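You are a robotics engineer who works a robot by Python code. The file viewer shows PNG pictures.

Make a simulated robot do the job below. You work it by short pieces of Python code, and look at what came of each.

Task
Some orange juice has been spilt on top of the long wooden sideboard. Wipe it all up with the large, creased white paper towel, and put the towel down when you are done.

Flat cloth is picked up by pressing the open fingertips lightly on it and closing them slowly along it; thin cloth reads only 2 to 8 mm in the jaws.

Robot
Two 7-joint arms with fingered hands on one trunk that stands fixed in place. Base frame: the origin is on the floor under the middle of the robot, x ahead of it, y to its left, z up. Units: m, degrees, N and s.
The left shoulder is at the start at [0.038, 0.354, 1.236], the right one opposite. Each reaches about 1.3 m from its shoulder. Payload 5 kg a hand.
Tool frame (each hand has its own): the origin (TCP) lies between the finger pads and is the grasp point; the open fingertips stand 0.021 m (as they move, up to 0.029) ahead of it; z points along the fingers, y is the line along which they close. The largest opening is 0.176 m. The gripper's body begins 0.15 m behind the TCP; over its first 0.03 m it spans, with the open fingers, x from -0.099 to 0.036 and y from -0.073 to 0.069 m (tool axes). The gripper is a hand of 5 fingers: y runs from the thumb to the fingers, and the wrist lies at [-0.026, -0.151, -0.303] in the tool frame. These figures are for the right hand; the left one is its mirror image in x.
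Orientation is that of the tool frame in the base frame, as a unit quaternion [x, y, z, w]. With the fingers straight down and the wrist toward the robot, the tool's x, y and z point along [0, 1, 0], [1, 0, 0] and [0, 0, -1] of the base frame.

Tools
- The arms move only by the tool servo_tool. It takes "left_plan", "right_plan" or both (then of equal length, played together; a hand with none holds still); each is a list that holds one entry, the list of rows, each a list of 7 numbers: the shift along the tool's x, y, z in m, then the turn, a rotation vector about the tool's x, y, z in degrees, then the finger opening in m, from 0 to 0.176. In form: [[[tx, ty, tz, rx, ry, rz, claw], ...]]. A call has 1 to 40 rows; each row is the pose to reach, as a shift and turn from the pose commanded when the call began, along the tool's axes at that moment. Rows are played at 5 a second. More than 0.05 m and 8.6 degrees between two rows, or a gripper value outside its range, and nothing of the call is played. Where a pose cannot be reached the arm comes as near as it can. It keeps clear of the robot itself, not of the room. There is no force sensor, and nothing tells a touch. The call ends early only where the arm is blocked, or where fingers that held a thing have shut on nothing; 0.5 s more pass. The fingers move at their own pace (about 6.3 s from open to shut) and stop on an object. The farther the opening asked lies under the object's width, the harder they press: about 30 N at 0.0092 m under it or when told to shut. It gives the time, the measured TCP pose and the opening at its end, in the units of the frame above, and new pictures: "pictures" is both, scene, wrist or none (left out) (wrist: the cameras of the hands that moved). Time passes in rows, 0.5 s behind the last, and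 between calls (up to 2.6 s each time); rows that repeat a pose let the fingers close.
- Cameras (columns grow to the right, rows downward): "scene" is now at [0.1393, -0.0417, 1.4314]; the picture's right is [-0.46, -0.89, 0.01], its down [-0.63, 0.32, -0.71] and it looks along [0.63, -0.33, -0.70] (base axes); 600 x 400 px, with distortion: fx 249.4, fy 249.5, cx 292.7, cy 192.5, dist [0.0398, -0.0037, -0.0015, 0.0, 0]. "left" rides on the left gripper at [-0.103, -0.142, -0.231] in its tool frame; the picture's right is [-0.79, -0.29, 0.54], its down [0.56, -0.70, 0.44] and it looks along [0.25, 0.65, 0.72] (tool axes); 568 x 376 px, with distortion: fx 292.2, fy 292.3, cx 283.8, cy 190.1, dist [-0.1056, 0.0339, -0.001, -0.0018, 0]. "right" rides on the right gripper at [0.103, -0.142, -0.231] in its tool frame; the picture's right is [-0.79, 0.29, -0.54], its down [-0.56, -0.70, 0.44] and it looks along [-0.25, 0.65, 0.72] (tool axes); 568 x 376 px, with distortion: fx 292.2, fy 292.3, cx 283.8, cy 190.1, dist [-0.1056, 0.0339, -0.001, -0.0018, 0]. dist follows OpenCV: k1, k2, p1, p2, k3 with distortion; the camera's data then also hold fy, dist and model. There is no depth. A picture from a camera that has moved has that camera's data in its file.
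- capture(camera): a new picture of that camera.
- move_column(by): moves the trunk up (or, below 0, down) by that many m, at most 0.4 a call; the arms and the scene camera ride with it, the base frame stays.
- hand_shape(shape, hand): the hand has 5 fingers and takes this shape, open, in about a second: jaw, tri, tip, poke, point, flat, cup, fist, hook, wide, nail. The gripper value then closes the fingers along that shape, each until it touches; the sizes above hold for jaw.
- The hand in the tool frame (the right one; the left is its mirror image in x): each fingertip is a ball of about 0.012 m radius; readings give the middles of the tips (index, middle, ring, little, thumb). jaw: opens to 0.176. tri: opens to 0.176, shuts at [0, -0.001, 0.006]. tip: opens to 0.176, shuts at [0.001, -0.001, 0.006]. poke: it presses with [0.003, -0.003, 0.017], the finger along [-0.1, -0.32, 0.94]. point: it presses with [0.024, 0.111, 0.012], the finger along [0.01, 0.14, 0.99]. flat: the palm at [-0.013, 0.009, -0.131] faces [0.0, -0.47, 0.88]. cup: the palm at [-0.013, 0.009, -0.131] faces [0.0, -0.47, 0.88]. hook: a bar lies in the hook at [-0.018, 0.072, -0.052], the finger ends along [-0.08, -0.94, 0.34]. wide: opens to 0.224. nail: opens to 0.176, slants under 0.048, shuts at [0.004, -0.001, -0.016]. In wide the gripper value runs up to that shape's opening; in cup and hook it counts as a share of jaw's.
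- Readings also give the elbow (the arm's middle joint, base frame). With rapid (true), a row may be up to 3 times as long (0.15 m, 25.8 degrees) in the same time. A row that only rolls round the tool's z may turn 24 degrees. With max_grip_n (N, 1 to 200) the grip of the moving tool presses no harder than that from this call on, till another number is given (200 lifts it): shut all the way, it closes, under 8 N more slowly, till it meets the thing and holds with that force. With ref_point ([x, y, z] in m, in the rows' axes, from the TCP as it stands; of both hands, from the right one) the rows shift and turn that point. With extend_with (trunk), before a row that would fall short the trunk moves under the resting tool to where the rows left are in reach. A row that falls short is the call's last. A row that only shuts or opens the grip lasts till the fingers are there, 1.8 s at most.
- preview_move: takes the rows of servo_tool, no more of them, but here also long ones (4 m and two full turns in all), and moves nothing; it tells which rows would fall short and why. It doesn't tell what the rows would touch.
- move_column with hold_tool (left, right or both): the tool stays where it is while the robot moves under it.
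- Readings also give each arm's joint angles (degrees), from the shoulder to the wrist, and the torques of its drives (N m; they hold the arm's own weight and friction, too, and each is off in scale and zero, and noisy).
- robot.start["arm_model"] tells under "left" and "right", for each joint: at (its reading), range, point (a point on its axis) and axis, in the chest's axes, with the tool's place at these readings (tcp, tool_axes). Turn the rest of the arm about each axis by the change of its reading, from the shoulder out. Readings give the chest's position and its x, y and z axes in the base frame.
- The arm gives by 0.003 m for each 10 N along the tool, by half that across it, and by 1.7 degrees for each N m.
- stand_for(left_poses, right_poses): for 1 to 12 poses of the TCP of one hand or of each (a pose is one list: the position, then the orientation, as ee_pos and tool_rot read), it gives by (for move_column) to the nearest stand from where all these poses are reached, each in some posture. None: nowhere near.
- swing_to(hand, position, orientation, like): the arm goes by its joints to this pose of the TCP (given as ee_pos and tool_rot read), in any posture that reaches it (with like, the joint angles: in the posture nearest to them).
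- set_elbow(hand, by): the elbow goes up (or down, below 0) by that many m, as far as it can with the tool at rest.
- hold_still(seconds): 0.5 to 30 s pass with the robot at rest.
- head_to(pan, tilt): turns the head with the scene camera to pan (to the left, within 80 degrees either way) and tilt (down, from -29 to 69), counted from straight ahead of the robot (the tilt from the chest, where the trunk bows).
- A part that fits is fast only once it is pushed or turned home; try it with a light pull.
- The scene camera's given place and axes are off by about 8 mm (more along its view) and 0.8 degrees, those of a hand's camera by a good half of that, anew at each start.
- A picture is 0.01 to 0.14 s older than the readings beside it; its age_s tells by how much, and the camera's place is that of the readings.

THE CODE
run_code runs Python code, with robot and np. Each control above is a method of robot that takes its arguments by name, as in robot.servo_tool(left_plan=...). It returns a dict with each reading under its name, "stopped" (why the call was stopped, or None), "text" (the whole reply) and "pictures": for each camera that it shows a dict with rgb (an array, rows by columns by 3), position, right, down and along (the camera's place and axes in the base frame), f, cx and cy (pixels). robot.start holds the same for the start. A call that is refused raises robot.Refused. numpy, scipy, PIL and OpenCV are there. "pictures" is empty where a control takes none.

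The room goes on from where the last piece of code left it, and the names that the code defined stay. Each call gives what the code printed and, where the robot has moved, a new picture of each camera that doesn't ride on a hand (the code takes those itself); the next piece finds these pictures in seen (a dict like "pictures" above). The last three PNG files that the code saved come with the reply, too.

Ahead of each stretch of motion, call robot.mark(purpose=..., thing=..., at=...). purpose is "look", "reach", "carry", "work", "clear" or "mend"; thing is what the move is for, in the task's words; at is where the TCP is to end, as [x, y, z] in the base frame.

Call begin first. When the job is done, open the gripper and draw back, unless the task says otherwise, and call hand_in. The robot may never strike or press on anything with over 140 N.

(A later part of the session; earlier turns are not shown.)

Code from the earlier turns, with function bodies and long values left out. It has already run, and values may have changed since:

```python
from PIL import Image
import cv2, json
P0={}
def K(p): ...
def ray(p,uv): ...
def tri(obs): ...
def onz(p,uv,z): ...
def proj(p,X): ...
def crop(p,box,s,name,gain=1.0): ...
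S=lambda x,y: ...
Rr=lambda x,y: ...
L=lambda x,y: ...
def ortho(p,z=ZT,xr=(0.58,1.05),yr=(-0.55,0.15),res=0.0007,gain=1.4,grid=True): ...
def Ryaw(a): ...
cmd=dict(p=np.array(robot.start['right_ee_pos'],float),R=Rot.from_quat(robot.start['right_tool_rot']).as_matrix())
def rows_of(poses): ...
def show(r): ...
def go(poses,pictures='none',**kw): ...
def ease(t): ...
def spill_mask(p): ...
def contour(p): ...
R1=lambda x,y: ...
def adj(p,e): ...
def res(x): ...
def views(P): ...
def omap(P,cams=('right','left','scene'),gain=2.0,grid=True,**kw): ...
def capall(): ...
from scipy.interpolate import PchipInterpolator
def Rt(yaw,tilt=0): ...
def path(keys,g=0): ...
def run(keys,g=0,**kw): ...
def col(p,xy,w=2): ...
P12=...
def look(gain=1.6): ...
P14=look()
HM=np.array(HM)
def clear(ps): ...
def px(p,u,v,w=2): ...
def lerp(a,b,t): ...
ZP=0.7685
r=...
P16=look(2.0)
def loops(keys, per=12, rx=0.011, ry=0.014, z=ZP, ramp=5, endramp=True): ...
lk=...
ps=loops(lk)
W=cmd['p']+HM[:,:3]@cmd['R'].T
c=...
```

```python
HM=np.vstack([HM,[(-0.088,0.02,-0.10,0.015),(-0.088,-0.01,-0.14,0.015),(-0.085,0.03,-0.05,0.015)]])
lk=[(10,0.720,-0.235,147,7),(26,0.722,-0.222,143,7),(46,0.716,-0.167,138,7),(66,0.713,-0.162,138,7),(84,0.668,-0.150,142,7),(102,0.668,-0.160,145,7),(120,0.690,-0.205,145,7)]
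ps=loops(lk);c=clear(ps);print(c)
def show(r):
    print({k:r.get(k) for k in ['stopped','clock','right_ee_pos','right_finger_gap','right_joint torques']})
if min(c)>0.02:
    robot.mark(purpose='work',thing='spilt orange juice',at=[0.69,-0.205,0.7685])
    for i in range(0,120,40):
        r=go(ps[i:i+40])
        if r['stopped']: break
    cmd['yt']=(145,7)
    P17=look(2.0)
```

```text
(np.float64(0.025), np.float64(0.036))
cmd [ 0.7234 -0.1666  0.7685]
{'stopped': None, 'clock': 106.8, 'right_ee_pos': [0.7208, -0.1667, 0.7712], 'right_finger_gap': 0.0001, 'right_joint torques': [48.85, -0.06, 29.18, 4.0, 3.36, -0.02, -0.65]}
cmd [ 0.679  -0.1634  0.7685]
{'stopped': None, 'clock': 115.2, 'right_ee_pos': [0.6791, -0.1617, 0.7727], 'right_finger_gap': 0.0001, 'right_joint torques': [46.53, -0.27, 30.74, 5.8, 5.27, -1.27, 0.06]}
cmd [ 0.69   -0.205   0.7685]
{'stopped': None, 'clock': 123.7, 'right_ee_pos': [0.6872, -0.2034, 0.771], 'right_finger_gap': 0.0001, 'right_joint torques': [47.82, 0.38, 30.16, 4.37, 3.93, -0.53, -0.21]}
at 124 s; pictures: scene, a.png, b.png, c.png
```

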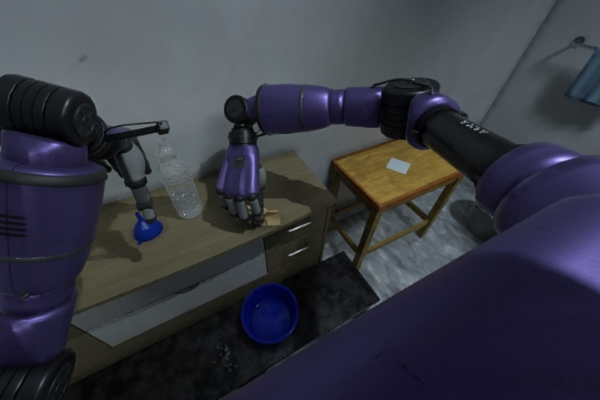

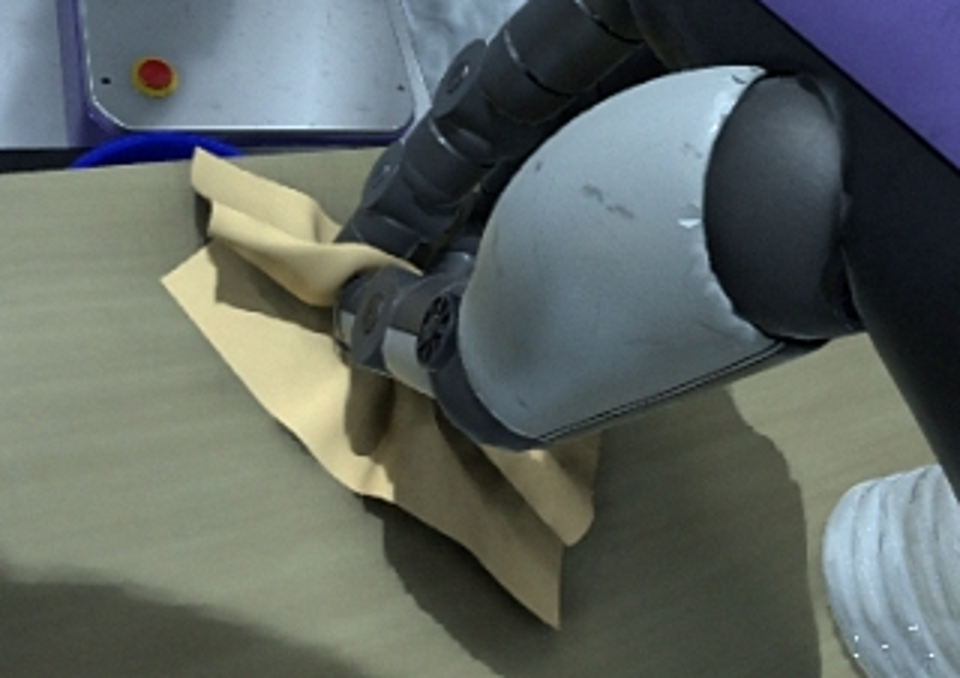

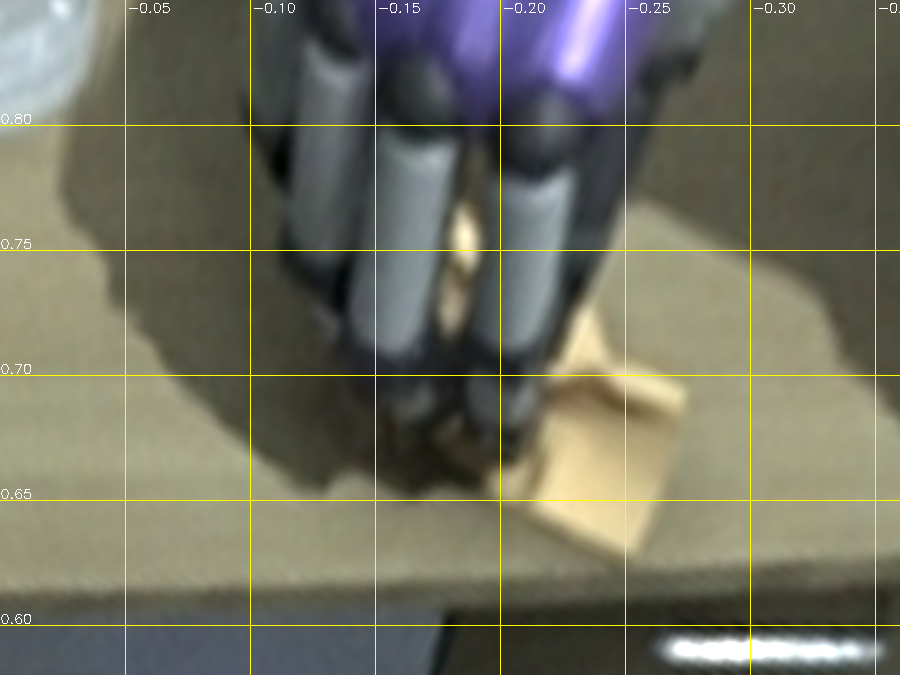

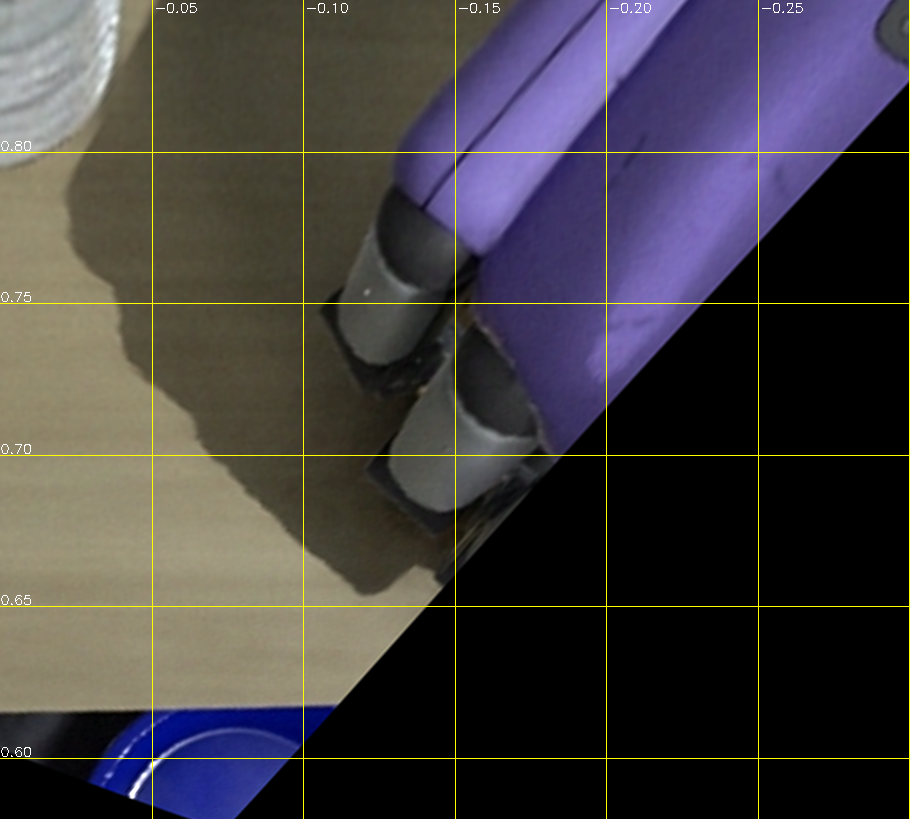

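```python
robot.mark(purpose='carry',thing='large creased white paper towel',at=[0.79,-0.34,0.85])
keys=[(4,0.692,-0.21,0.815,145,7),(8,0.715,-0.25,0.855,130,5),(14,0.775,-0.322,0.858,91,1),(17,0.79,-0.34,0.85,80,0)]
print(clear(path(keys)))
r=run(keys)
P18=capall()
crop(P18['right'],(0,0,568,376),2,'a.png',1.4)
Image.fromarray(ortho(P18['right'],z=0.750,xr=(0.58,0.87),yr=(-0.36,0.02),res=0.00035,gain=1.7,grid=False)).save('b.png')
Image.fromarray(ortho(P18['left'],z=0.750,xr=(0.58,0.87),yr=(-0.36,0.02),res=0.00035,gain=1.7,grid=False)).save('c.png')
```

```text
(np.float64(0.085), np.float64(0.074))
cmd [ 0.79 -0.34  0.85]
{'stopped': None, 'clock': 127.5, 'right_ee_pos': [0.7878, -0.3394, 0.8506], 'right_finger_gap': 0.0001, 'right_joint torques': [45.87, 1.14, 37.97, 4.87, 4.61, 2.12, 0.06]}
at 128 s; pictures: scene, a.png, b.png, c.png
```

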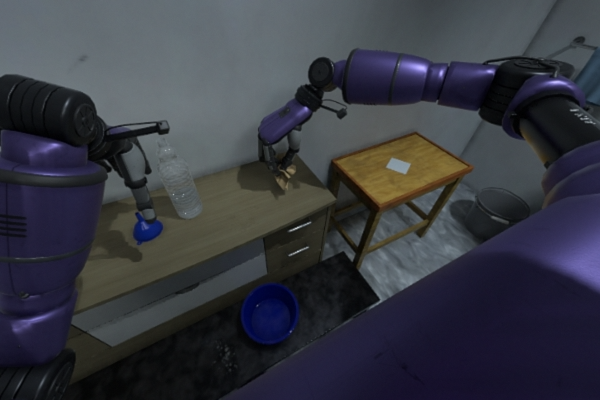

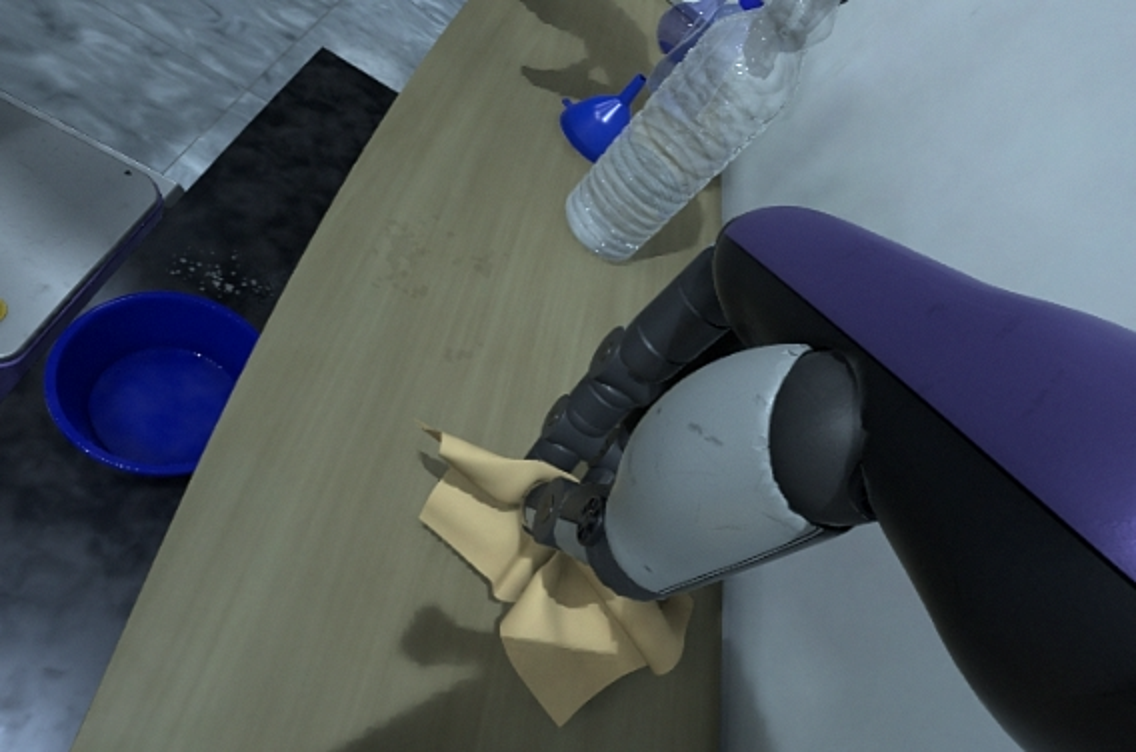

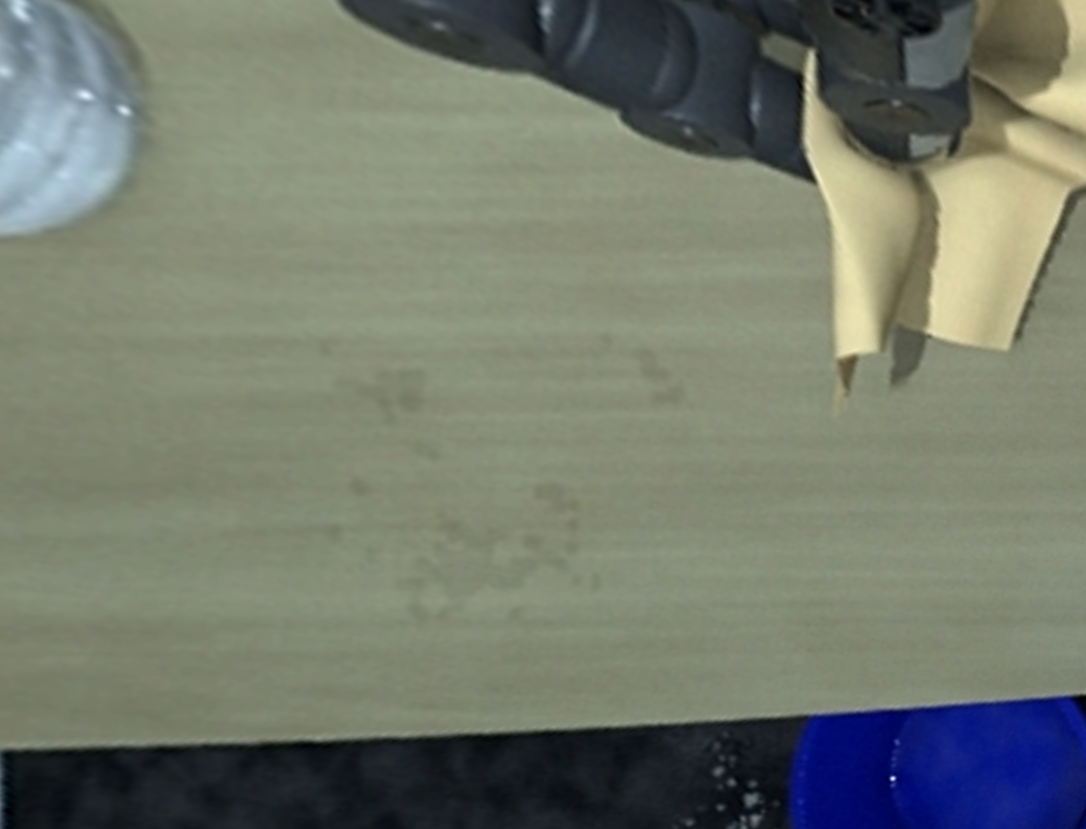

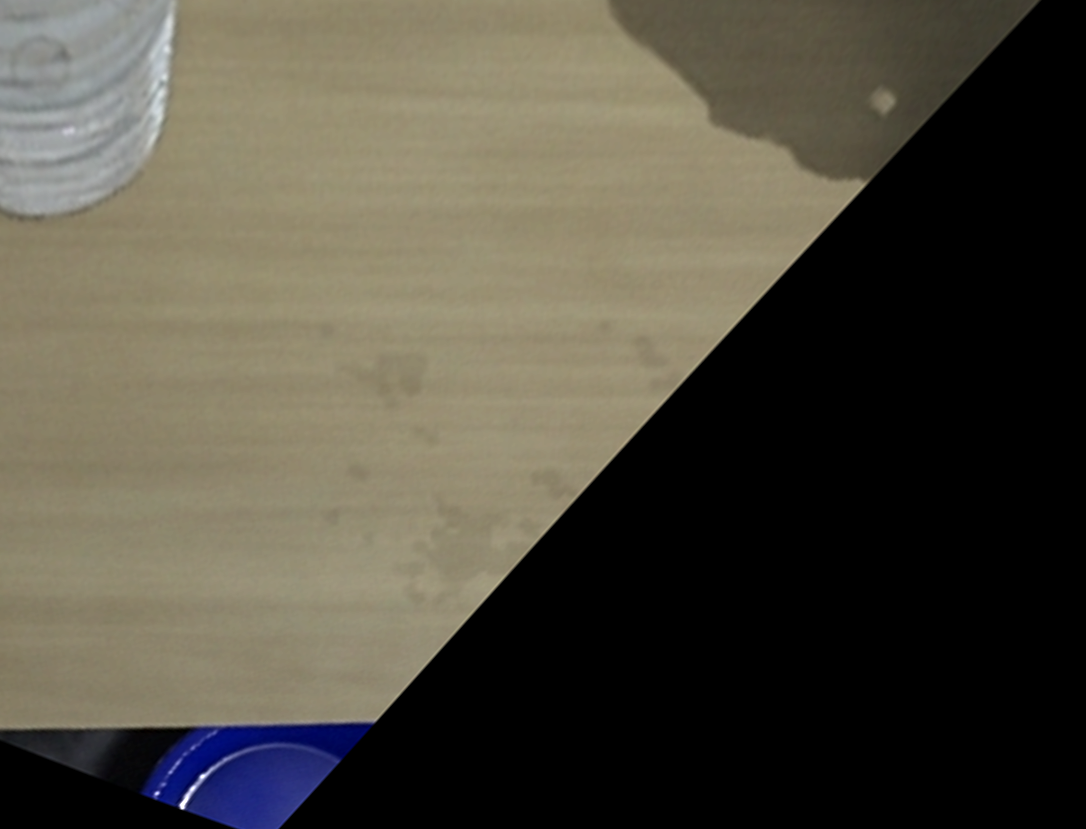

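```python
def avgcap(c,n=6):
    ps=[robot.capture(camera=c)['pictures'][c] for _ in range(n)]
    p=dict(ps[0]);p['rgb']=np.mean([q['rgb'].astype(np.float32) for q in ps],0);return p
def enh(p,name,xr=(0.61,0.82),yr=(-0.30,-0.02),res=0.00028):
    q=dict(p);q['rgb']=p['rgb'].astype(np.float32)
    bg=cv2.medianBlur(p['rgb'].astype(np.uint8),31).astype(np.float32);bg=cv2.GaussianBlur(bg,(0,0),4)
    q['rgb']=np.clip(150+(q['rgb']/(bg+1)-1)*700,0,255).astype(np.float32)
    Image.fromarray(ortho(q,z=0.750,xr=xr,yr=yr,res=res,gain=1)).save(name)
A18={c:avgcap(c) for c in ['left','right']}
enh(A18['left'],'a.png');enh(A18['right'],'b.png');enh(P0['left'],'c.png')
```

```text
at 128 s; pictures: a.png, b.png, c.png
```

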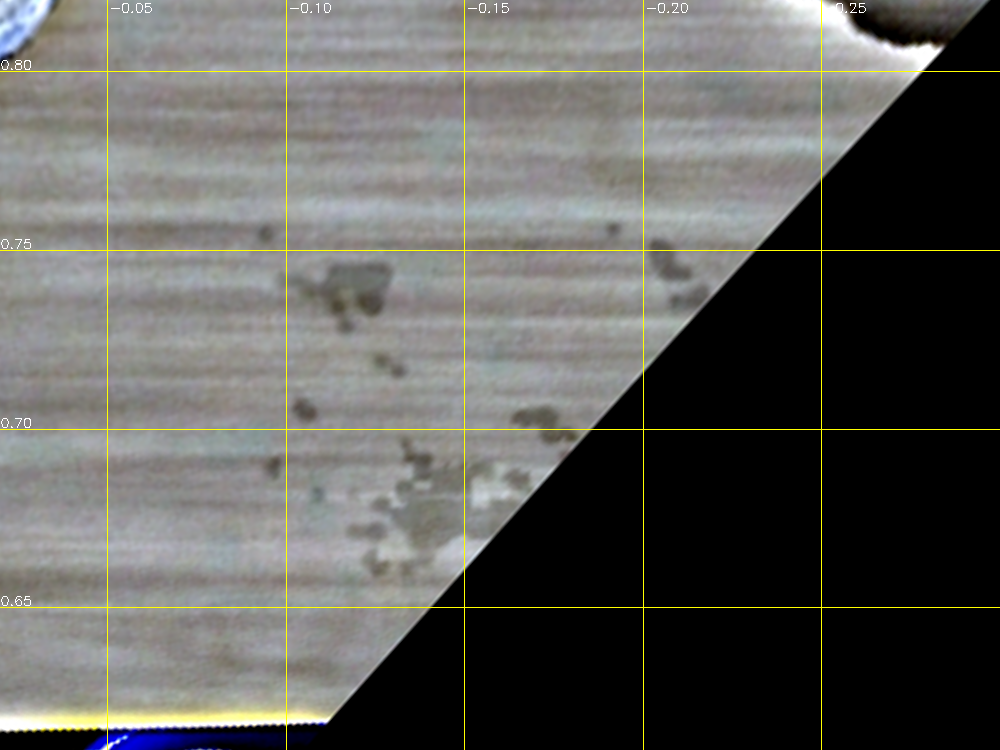

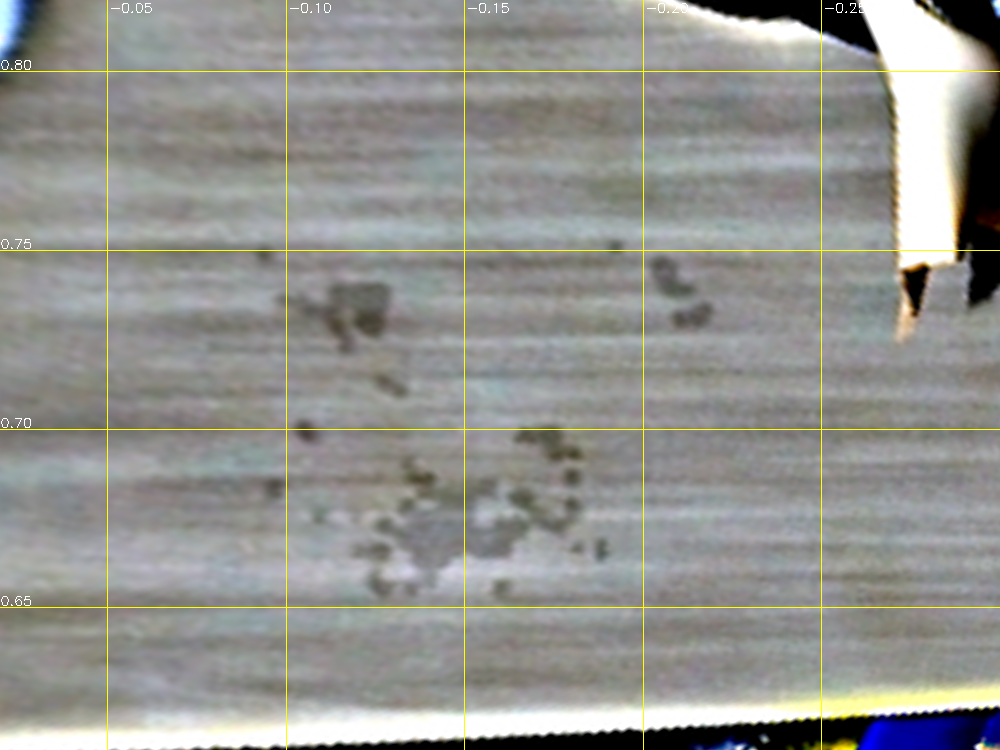

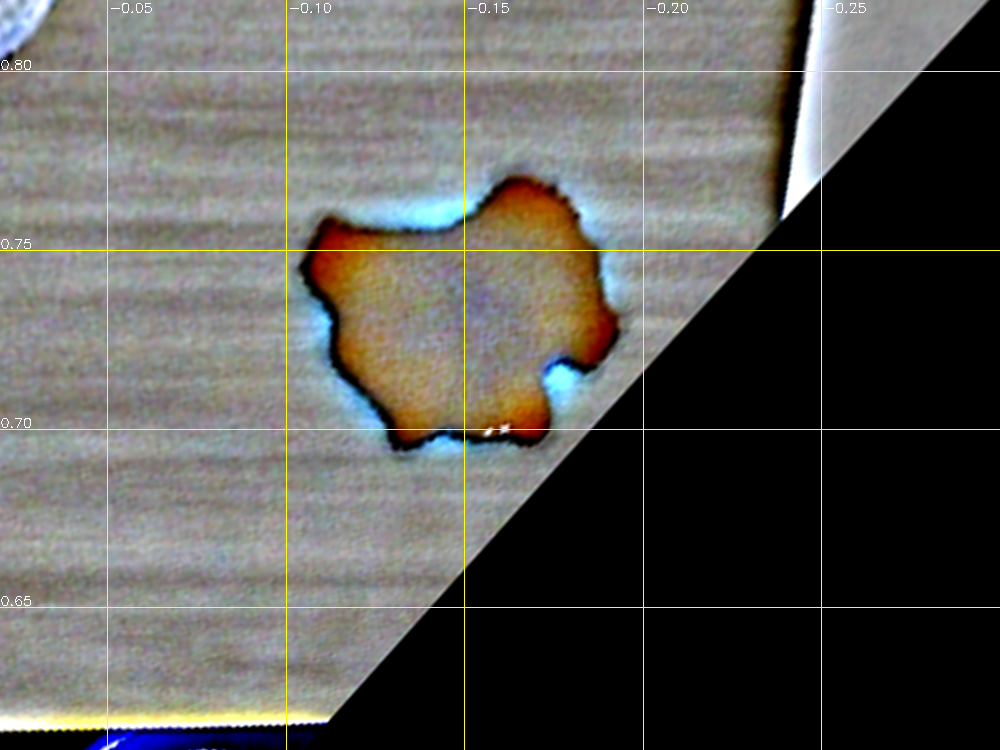

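```python
robot.mark(purpose='look',thing='spilt orange juice',at=[0.79,-0.34,0.85])
r=robot.hold_still(seconds=15);show(r)
A19={c:avgcap(c) for c in ['left','right']}
enh(A19['left'],'a.png');enh(A19['right'],'b.png')
```

```text
{'stopped': None, 'clock': 143.5, 'right_ee_pos': [0.7879, -0.3369, 0.8502], 'right_finger_gap': 0.0001, 'right_joint torques': [46.16, 0.87, 37.85, 4.34, 4.67, 1.97, 0.1]}
at 143 s; pictures: scene, a.png, b.png
```

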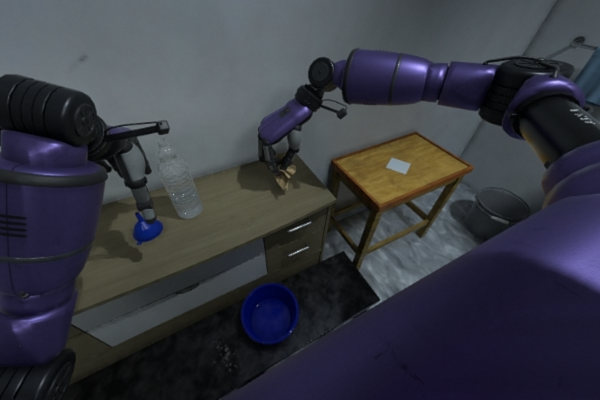

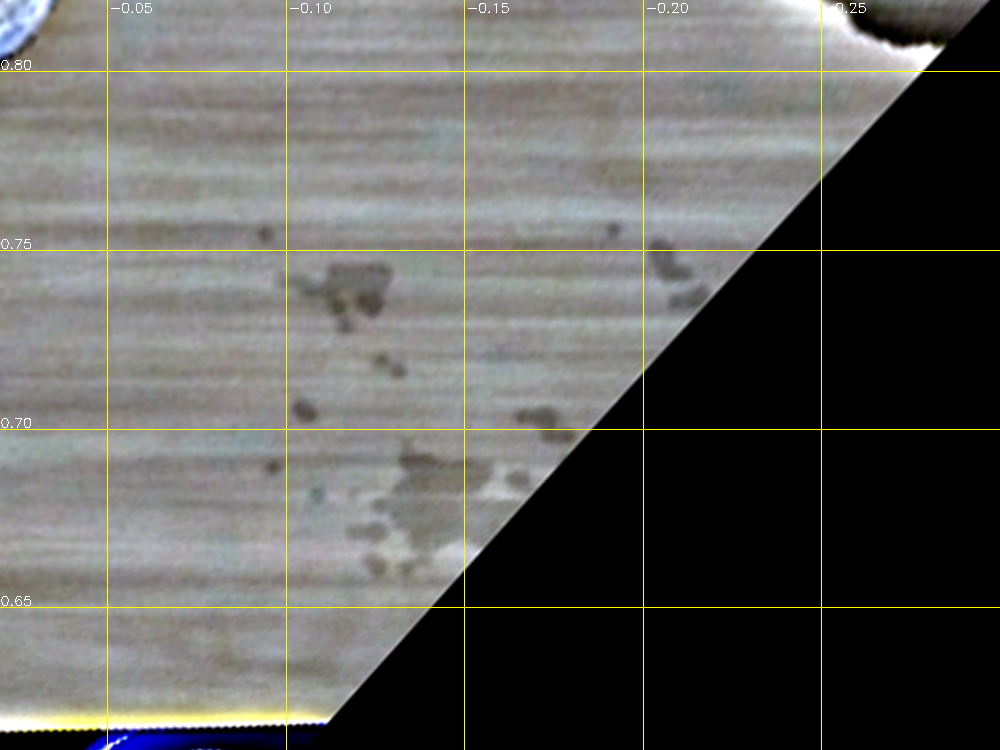

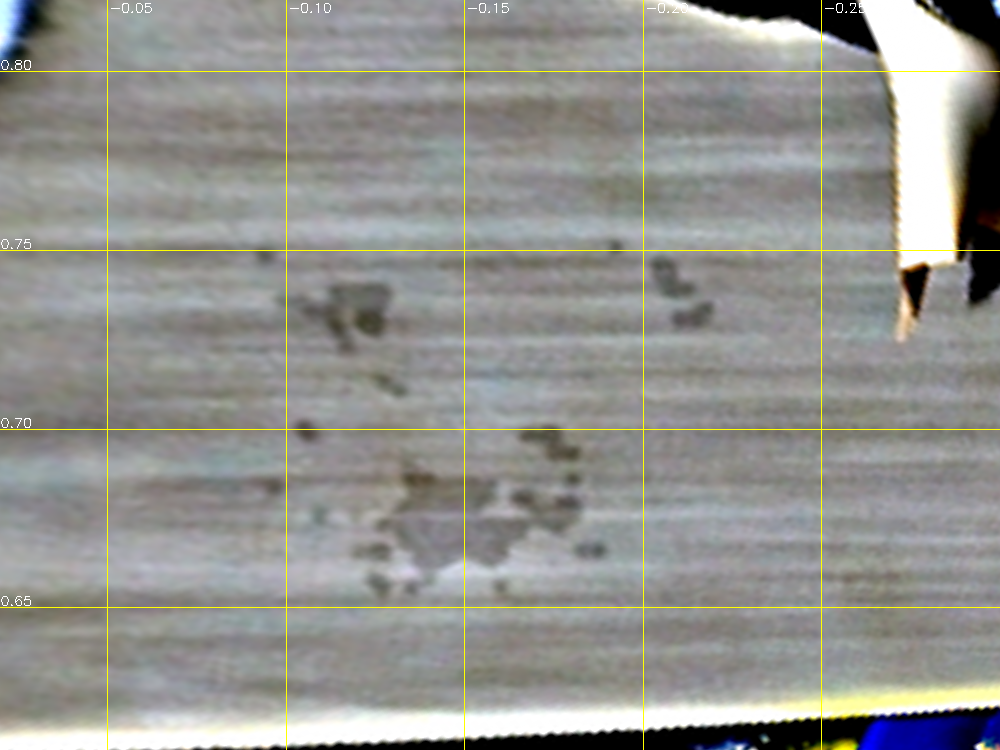

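```python
ZP=0.768
keys=[(6,0.745,-0.285,0.85,60,3),(11,0.712,-0.222,0.825,42,6),(15,0.720,-0.210,0.785,40,6),(18,0.724,-0.206,ZP,40,6)]
ps0=path(keys)
save=dict(cmd);cmd['p']=np.array([0.724,-0.206,ZP]);cmd['yt']=(40,6)
lk=[(18,0.728,-0.200,40,6),(34,0.728,-0.130,35,6),(58,0.724,-0.120,35,6),(76,0.682,-0.112,40,6),(92,0.660,-0.130,40,6),(116,0.661,-0.162,40,6),(130,0.675,-0.168,40,6),(142,0.672,-0.145,40,6)]
ps1=loops(lk,per=11,rx=0.012,ry=0.014,z=ZP);cmd.update(save)
ps=ps0+ps1;c=clear(ps);print(c,len(ps))
pv=robot.preview_move(right_plan=[rows_of(ps[3::4])]);print(pv['text'])
if min(c)>0.02 and pv['text'].startswith('every row'):
    robot.mark(purpose='work',thing='spilt orange juice',at=[0.672,-0.145,0.768])
    for i in range(0,len(ps),40):
        r=go(ps[i:i+40])
        if r['stopped']: break
    cmd['yt']=(40,6)
    P20=look(2.0)
```

```text
(np.float64(0.025), np.float64(0.101)) 160
every row is in reach
right fingertips at the last pose, as now bent (base frame): [[0.676, -0.125, 0.762], [0.69, -0.154, 0.762], [0.706, -0.177, 0.764], [0.727, -0.197, 0.782], [0.666, -0.147, 0.766]]
cmd [ 0.716  -0.1882  0.768 ]
{'stopped': None, 'clock': 151.9, 'right_ee_pos': [0.7158, -0.1884, 0.7712], 'right_finger_gap': 0.0001, 'right_joint torques': [38.44, -1.58, 34.21, 8.05, -1.82, 3.12, 0.0]}
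cmd [ 0.727  -0.1285  0.768 ]
{'stopped': None, 'clock': 160.4, 'right_ee_pos': [0.7252, -0.1253, 0.772], 'right_finger_gap': 0.0001, 'right_joint torques': [41.45, 0.64, 33.97, 5.65, -4.01, 1.81, -0.41]}
cmd [ 0.6619 -0.1308  0.768 ]
{'stopped': None, 'clock': 168.7, 'right_ee_pos': [0.6599, -0.1283, 0.772], 'right_finger_gap': 0.0001, 'right_joint torques': [38.55, 1.23, 33.66, 5.87, -4.9, 2.14, -0.36]}
cmd [ 0.672 -0.145  0.768]
{'stopped': None, 'clock': 177.2, 'right_ee_pos': [0.6738, -0.146, 0.7728], 'right_finger_gap': 0.0001, 'right_joint torques': [37.55, -1.33, 32.3, 8.18, -2.98, 2.85, -0.05]}
at 177 s; pictures: scene, a.png, b.png, c.png
```

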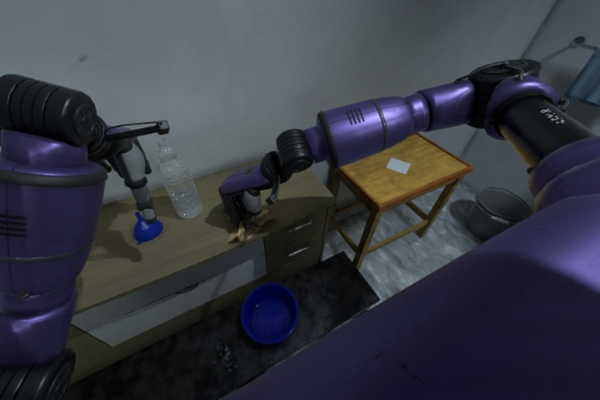

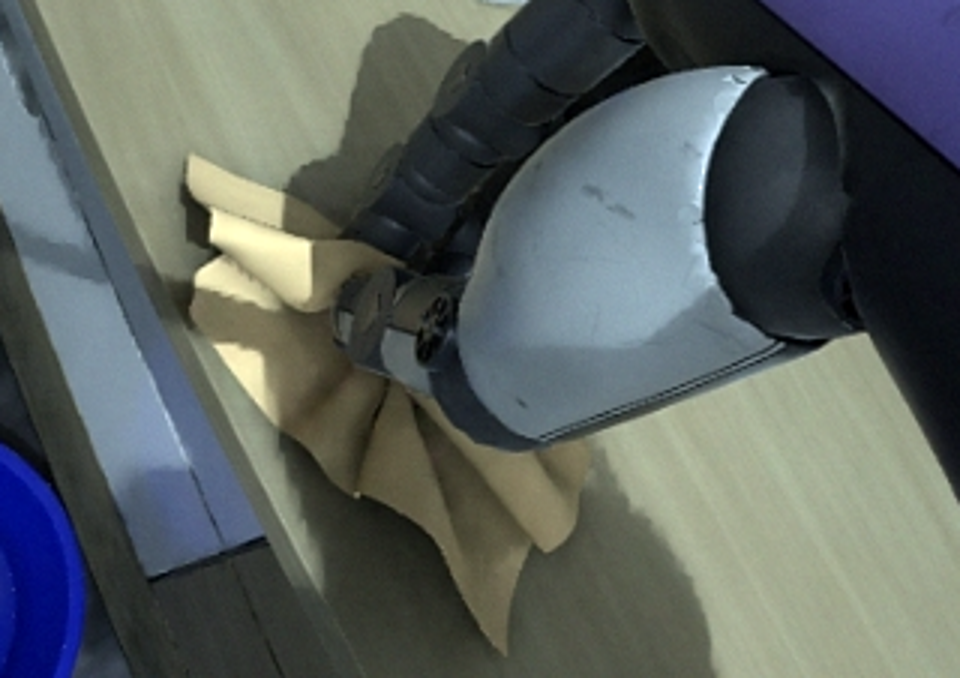

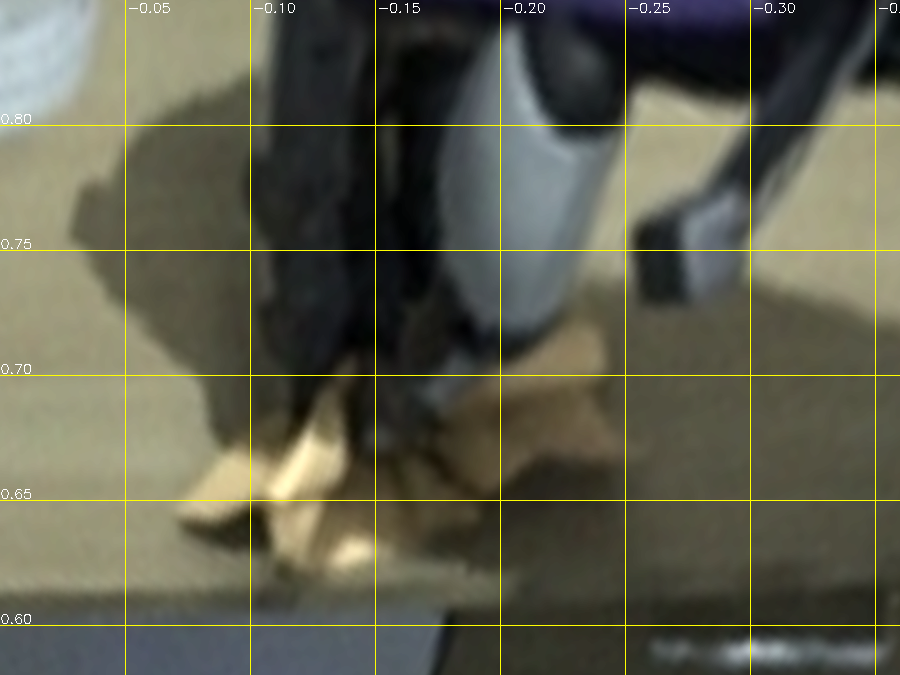

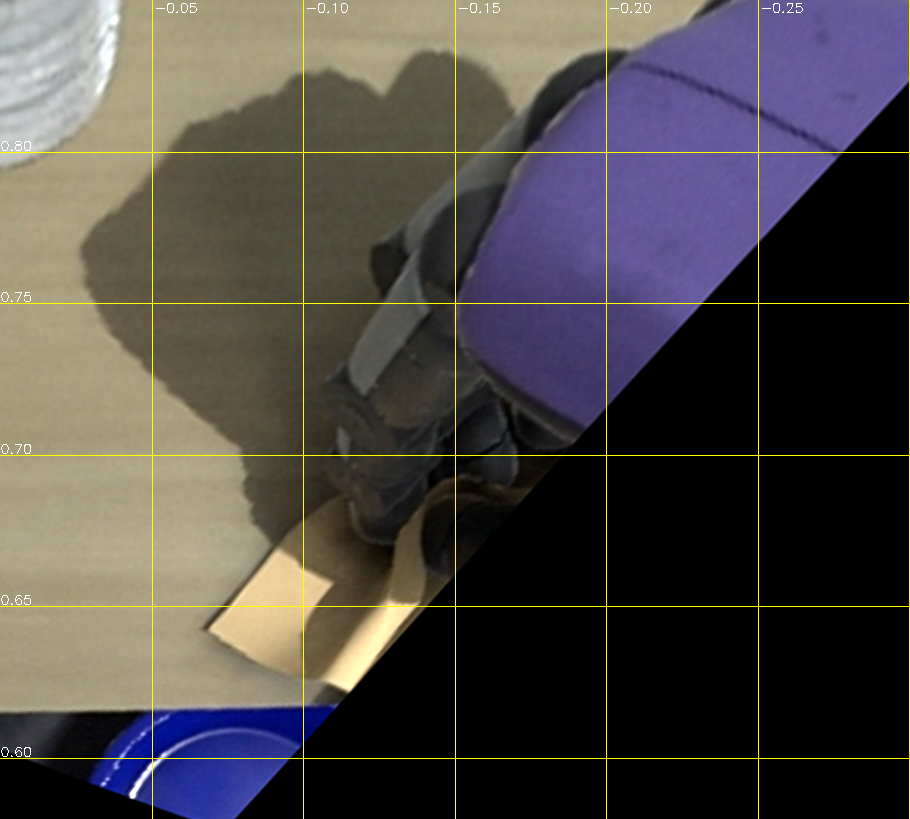

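```python
robot.mark(purpose='carry',thing='large creased white paper towel',at=[0.795,-0.325,0.835])
keys=[(4,0.678,-0.15,0.812,41,6),(8,0.705,-0.20,0.848,50,4),(14,0.777,-0.302,0.848,73,1),(17,0.795,-0.325,0.835,78,0)]
print(clear(path(keys)))
r=run(keys)
A21={c:avgcap(c) for c in ['left','right']}
enh(A21['left'],'a.png');enh(A21['right'],'b.png');crop(A21['right'],(0,0,568,376),2,'c.png',1.4)
```

```text
(np.float64(0.092), np.float64(0.093))
cmd [ 0.795 -0.325  0.835]
{'stopped': None, 'clock': 181.1, 'right_ee_pos': [0.7937, -0.3259, 0.8373], 'right_finger_gap': 0.0001, 'right_joint torques': [46.97, -0.04, 38.21, 5.21, 4.8, 2.03, -0.11]}
at 182 s; pictures: scene, a.png, b.png, c.png
```

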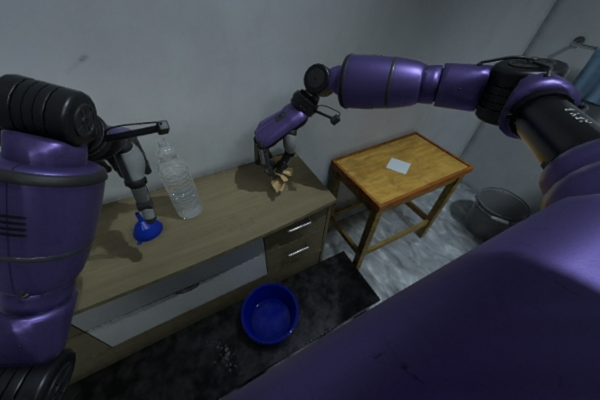

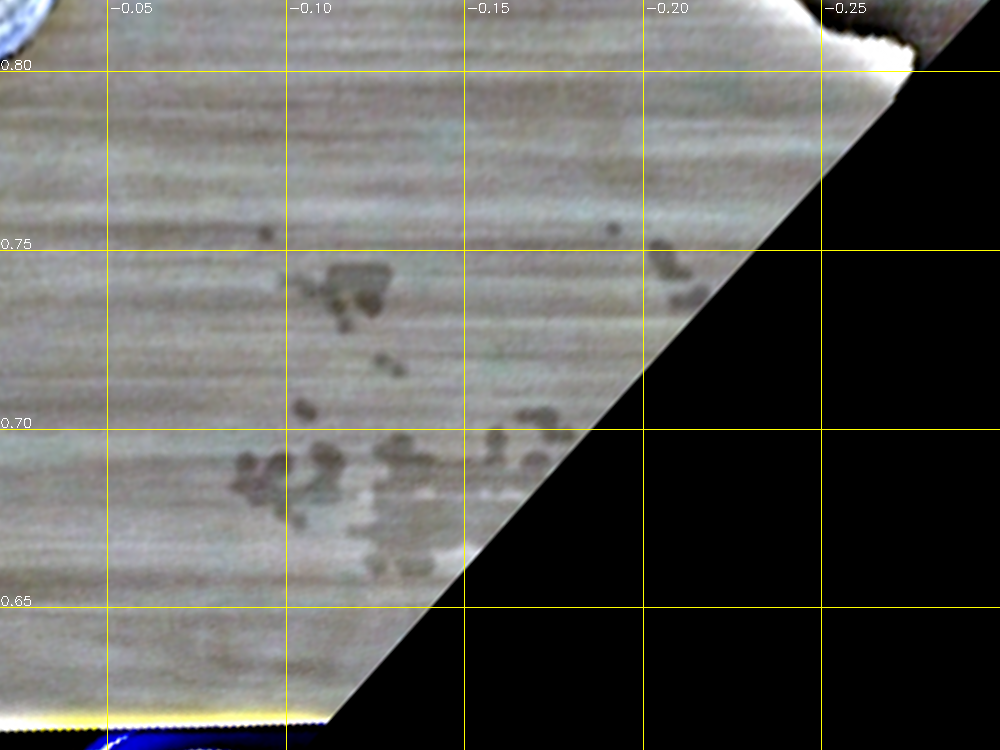

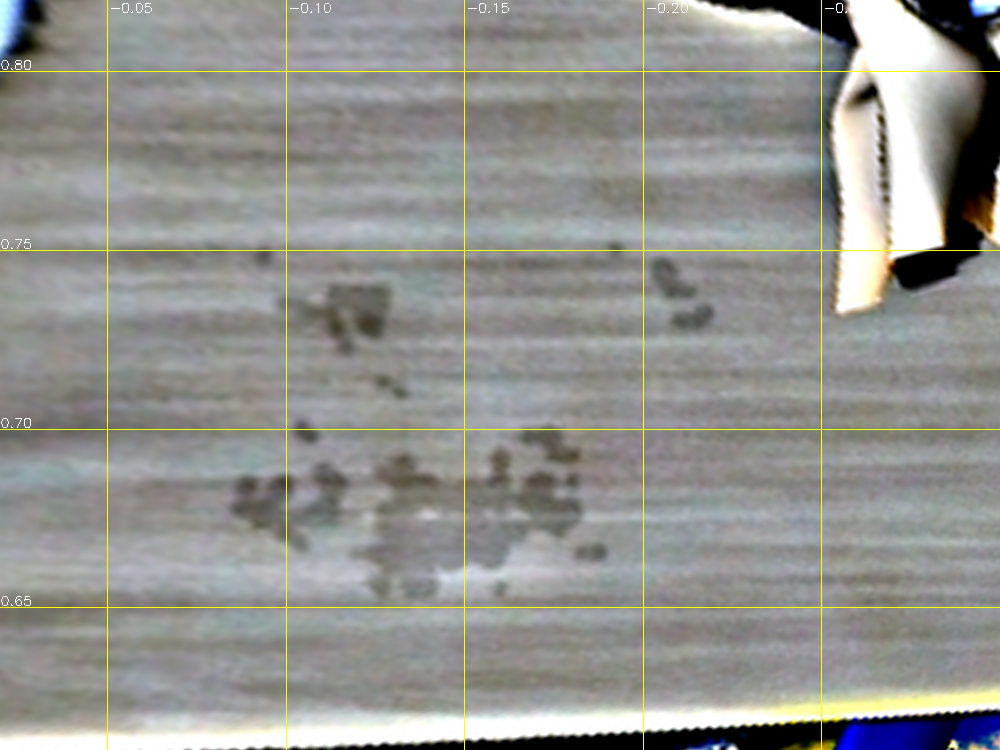

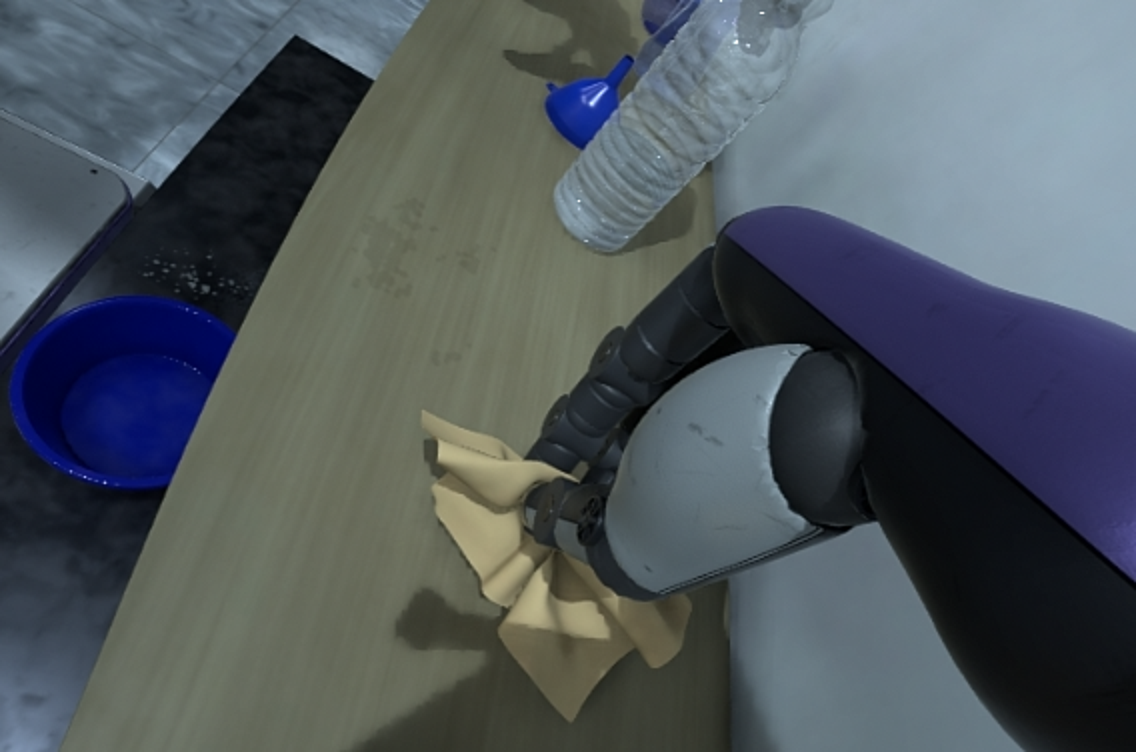

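```python
def patch(p,x0,x1,y0,y1):
    X,Y=np.meshgrid(np.linspace(x0,x1,15),np.linspace(y0,y1,15));uv=proj(p,np.stack([X.ravel(),Y.ravel(),0*X.ravel()+0.75],1)).astype(np.float32)
    return cv2.remap(p['rgb'].astype(np.float32),uv[None,:,0],uv[None,:,1],cv2.INTER_LINEAR)[0].mean(0)
def rel(p,box,ref=(0.665,0.685,-0.07,-0.03)):
    return (patch(p,*box)/patch(p,*ref))/(patch(P0['left'],*box)/patch(P0['left'],*ref))
A=(0.670,0.682,-0.148,-0.134)
print('first spill',patch(P0['left'],0.72,0.74,-0.16,-0.14)/patch(P0['left'],0.72,0.74,-0.08,-0.05))
print('thin puddle',rel(P12['left'],A))
print('faint orange film',rel(P16['left'],(0.666,0.676,-0.136,-0.130)))
for n,p in [('128 s',A18['left']),('143 s',A19['left']),('now',A21['left'])]: print('mark',n,rel(p,A),'clean',rel(p,(0.64,0.655,-0.12,-0.09)))
p=avgcap('scene');crop(p,(60,120,360,330),4,'a.png',1.6);crop(P0['scene'],(60,120,360,330),4,'b.png',1.6);crop(A21['left'],(0,0,568,376),2,'c.png',1.5)
```

```text
first spill [1.0037 0.76   0.5678]
thin puddle [0.7357 0.6267 0.5664]
faint orange film [0.9773 0.9141 0.8503]
mark 128 s [0.9401 0.9373 0.9268] clean [1.0053 1.0063 1.0077]
mark 143 s [0.9399 0.9378 0.9294] clean [1.0065 1.0071 1.0087]
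mark now [0.9381 0.9369 0.9291] clean [1.0037 1.0045 1.0073]
at 182 s; pictures: a.png, b.png, c.png
```

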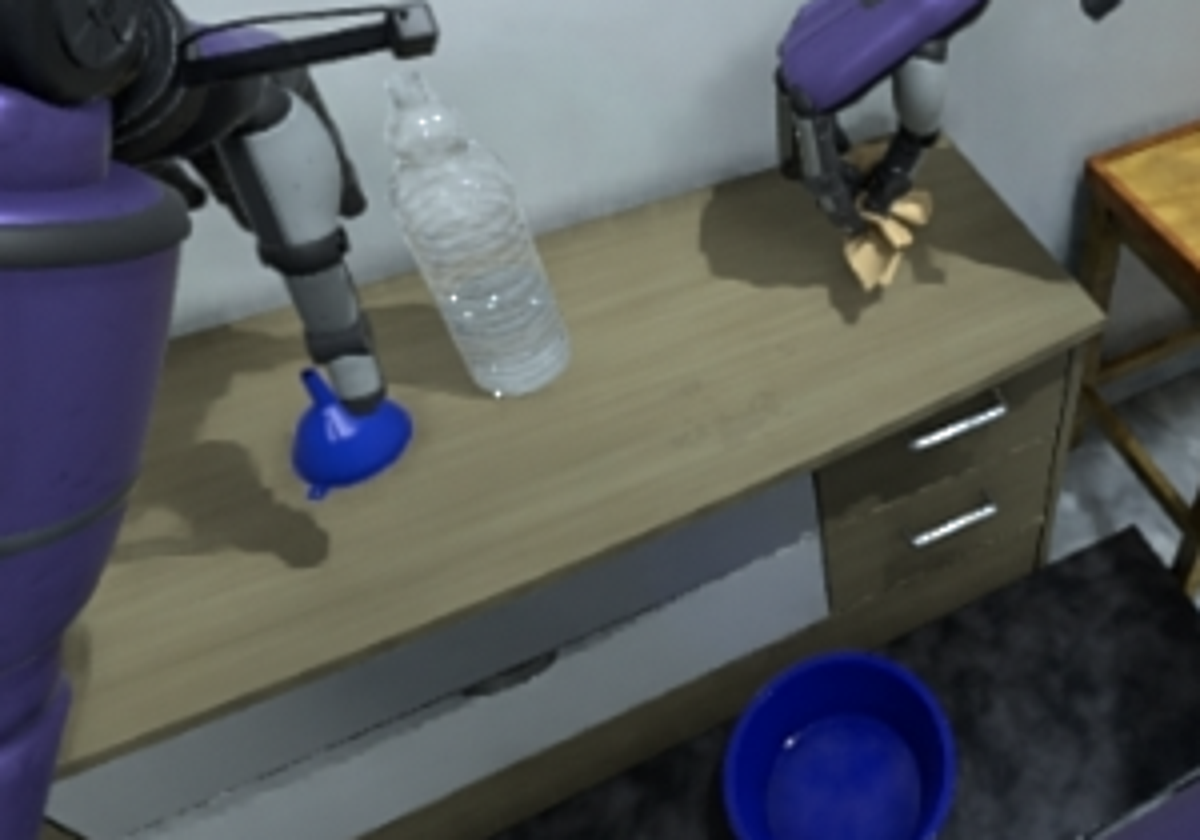

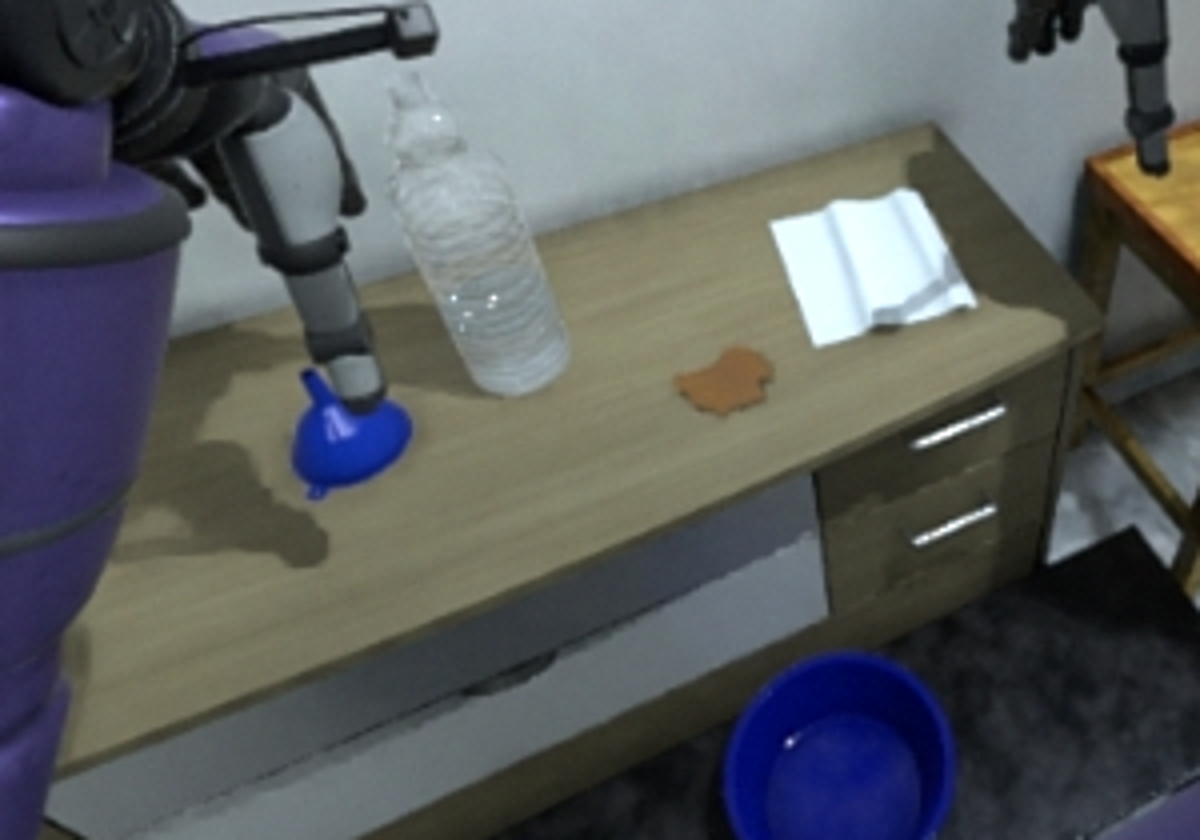

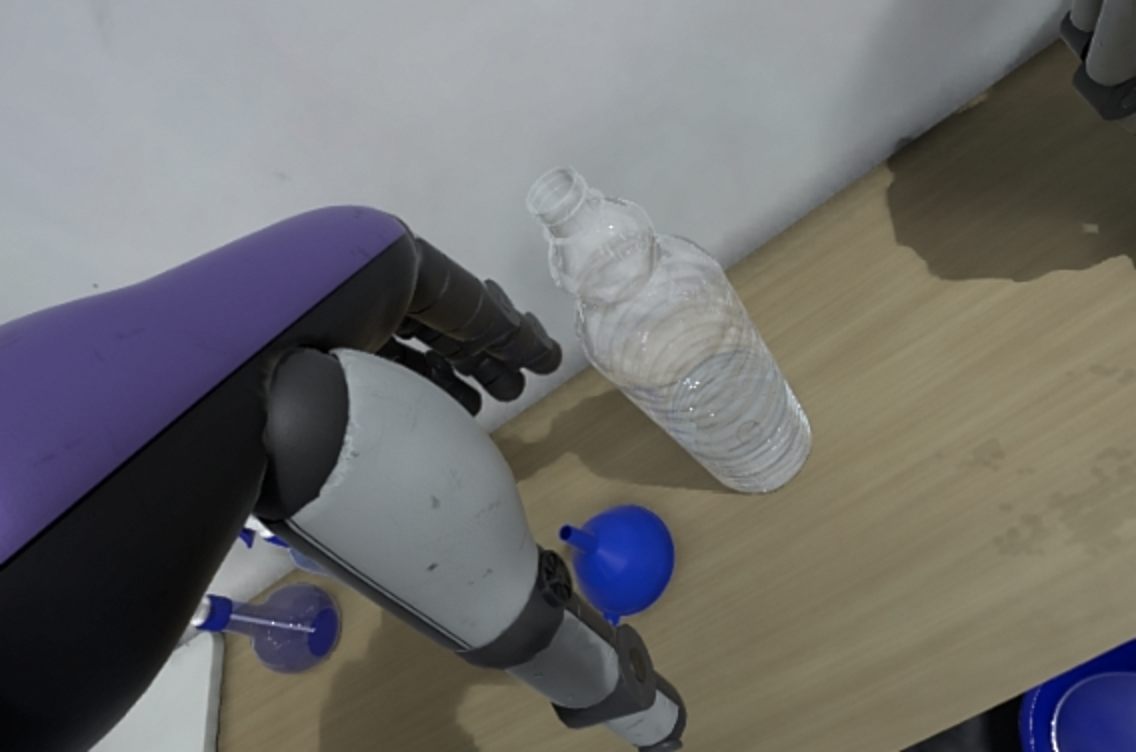

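```python
robot.mark(purpose='carry',thing='large creased white paper towel',at=[0.797,-0.322,0.776])
r=run([(3,0.796,-0.323,0.805,78,0),(7,0.797,-0.322,0.776,78,0)])
if not r['stopped']:
    robot.mark(purpose='clear',thing='large creased white paper towel',at=[0.785,-0.335,0.89])
    ps=[([0.797,-0.322,z],Rt(78,0),g) for z,g in zip(np.linspace(0.7762,0.779,9),np.linspace(0.015,0.07,9))]
    ps+=[(p,Rt(78,0),0.07) for p in [[0.797,-0.322,0.783],[0.797,-0.322,0.791],[0.797,-0.322,0.803],[0.797,-0.322,0.819],[0.795,-0.324,0.838],[0.792,-0.327,0.857],[0.789,-0.331,0.873],[0.786,-0.334,0.885],[0.785,-0.335,0.89]]]
    r=go(ps)
A22={c:avgcap(c) for c in ['left','right','scene']}
enh(A22['right'],'a.png',xr=(0.60,0.9),yr=(-0.42,-0.02),res=0.0004);crop(A22['scene'],(60,120,360,330),4,'b.png',1.6);crop(A22['right'],(0,0,568,376),2,'c.png',1.4)
```

```text
cmd [ 0.797 -0.322  0.776]
{'stopped': None, 'clock': 183.3, 'right_ee_pos': [0.7959, -0.3201, 0.7759], 'right_finger_gap': 0.0001, 'right_joint torques': [47.44, 2.32, 37.33, 5.54, 4.14, 2.01, 0.1]}
cmd [ 0.785 -0.335  0.89 ]
{'stopped': None, 'clock': 189.6, 'right_ee_pos': [0.7848, -0.3334, 0.8894], 'right_finger_gap': 0.0696, 'right_joint torques': [45.6, -0.63, 38.28, 3.19, 4.5, 2.3, 0.06]}
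at 190 s; pictures: scene, a.png, b.png, c.png
```

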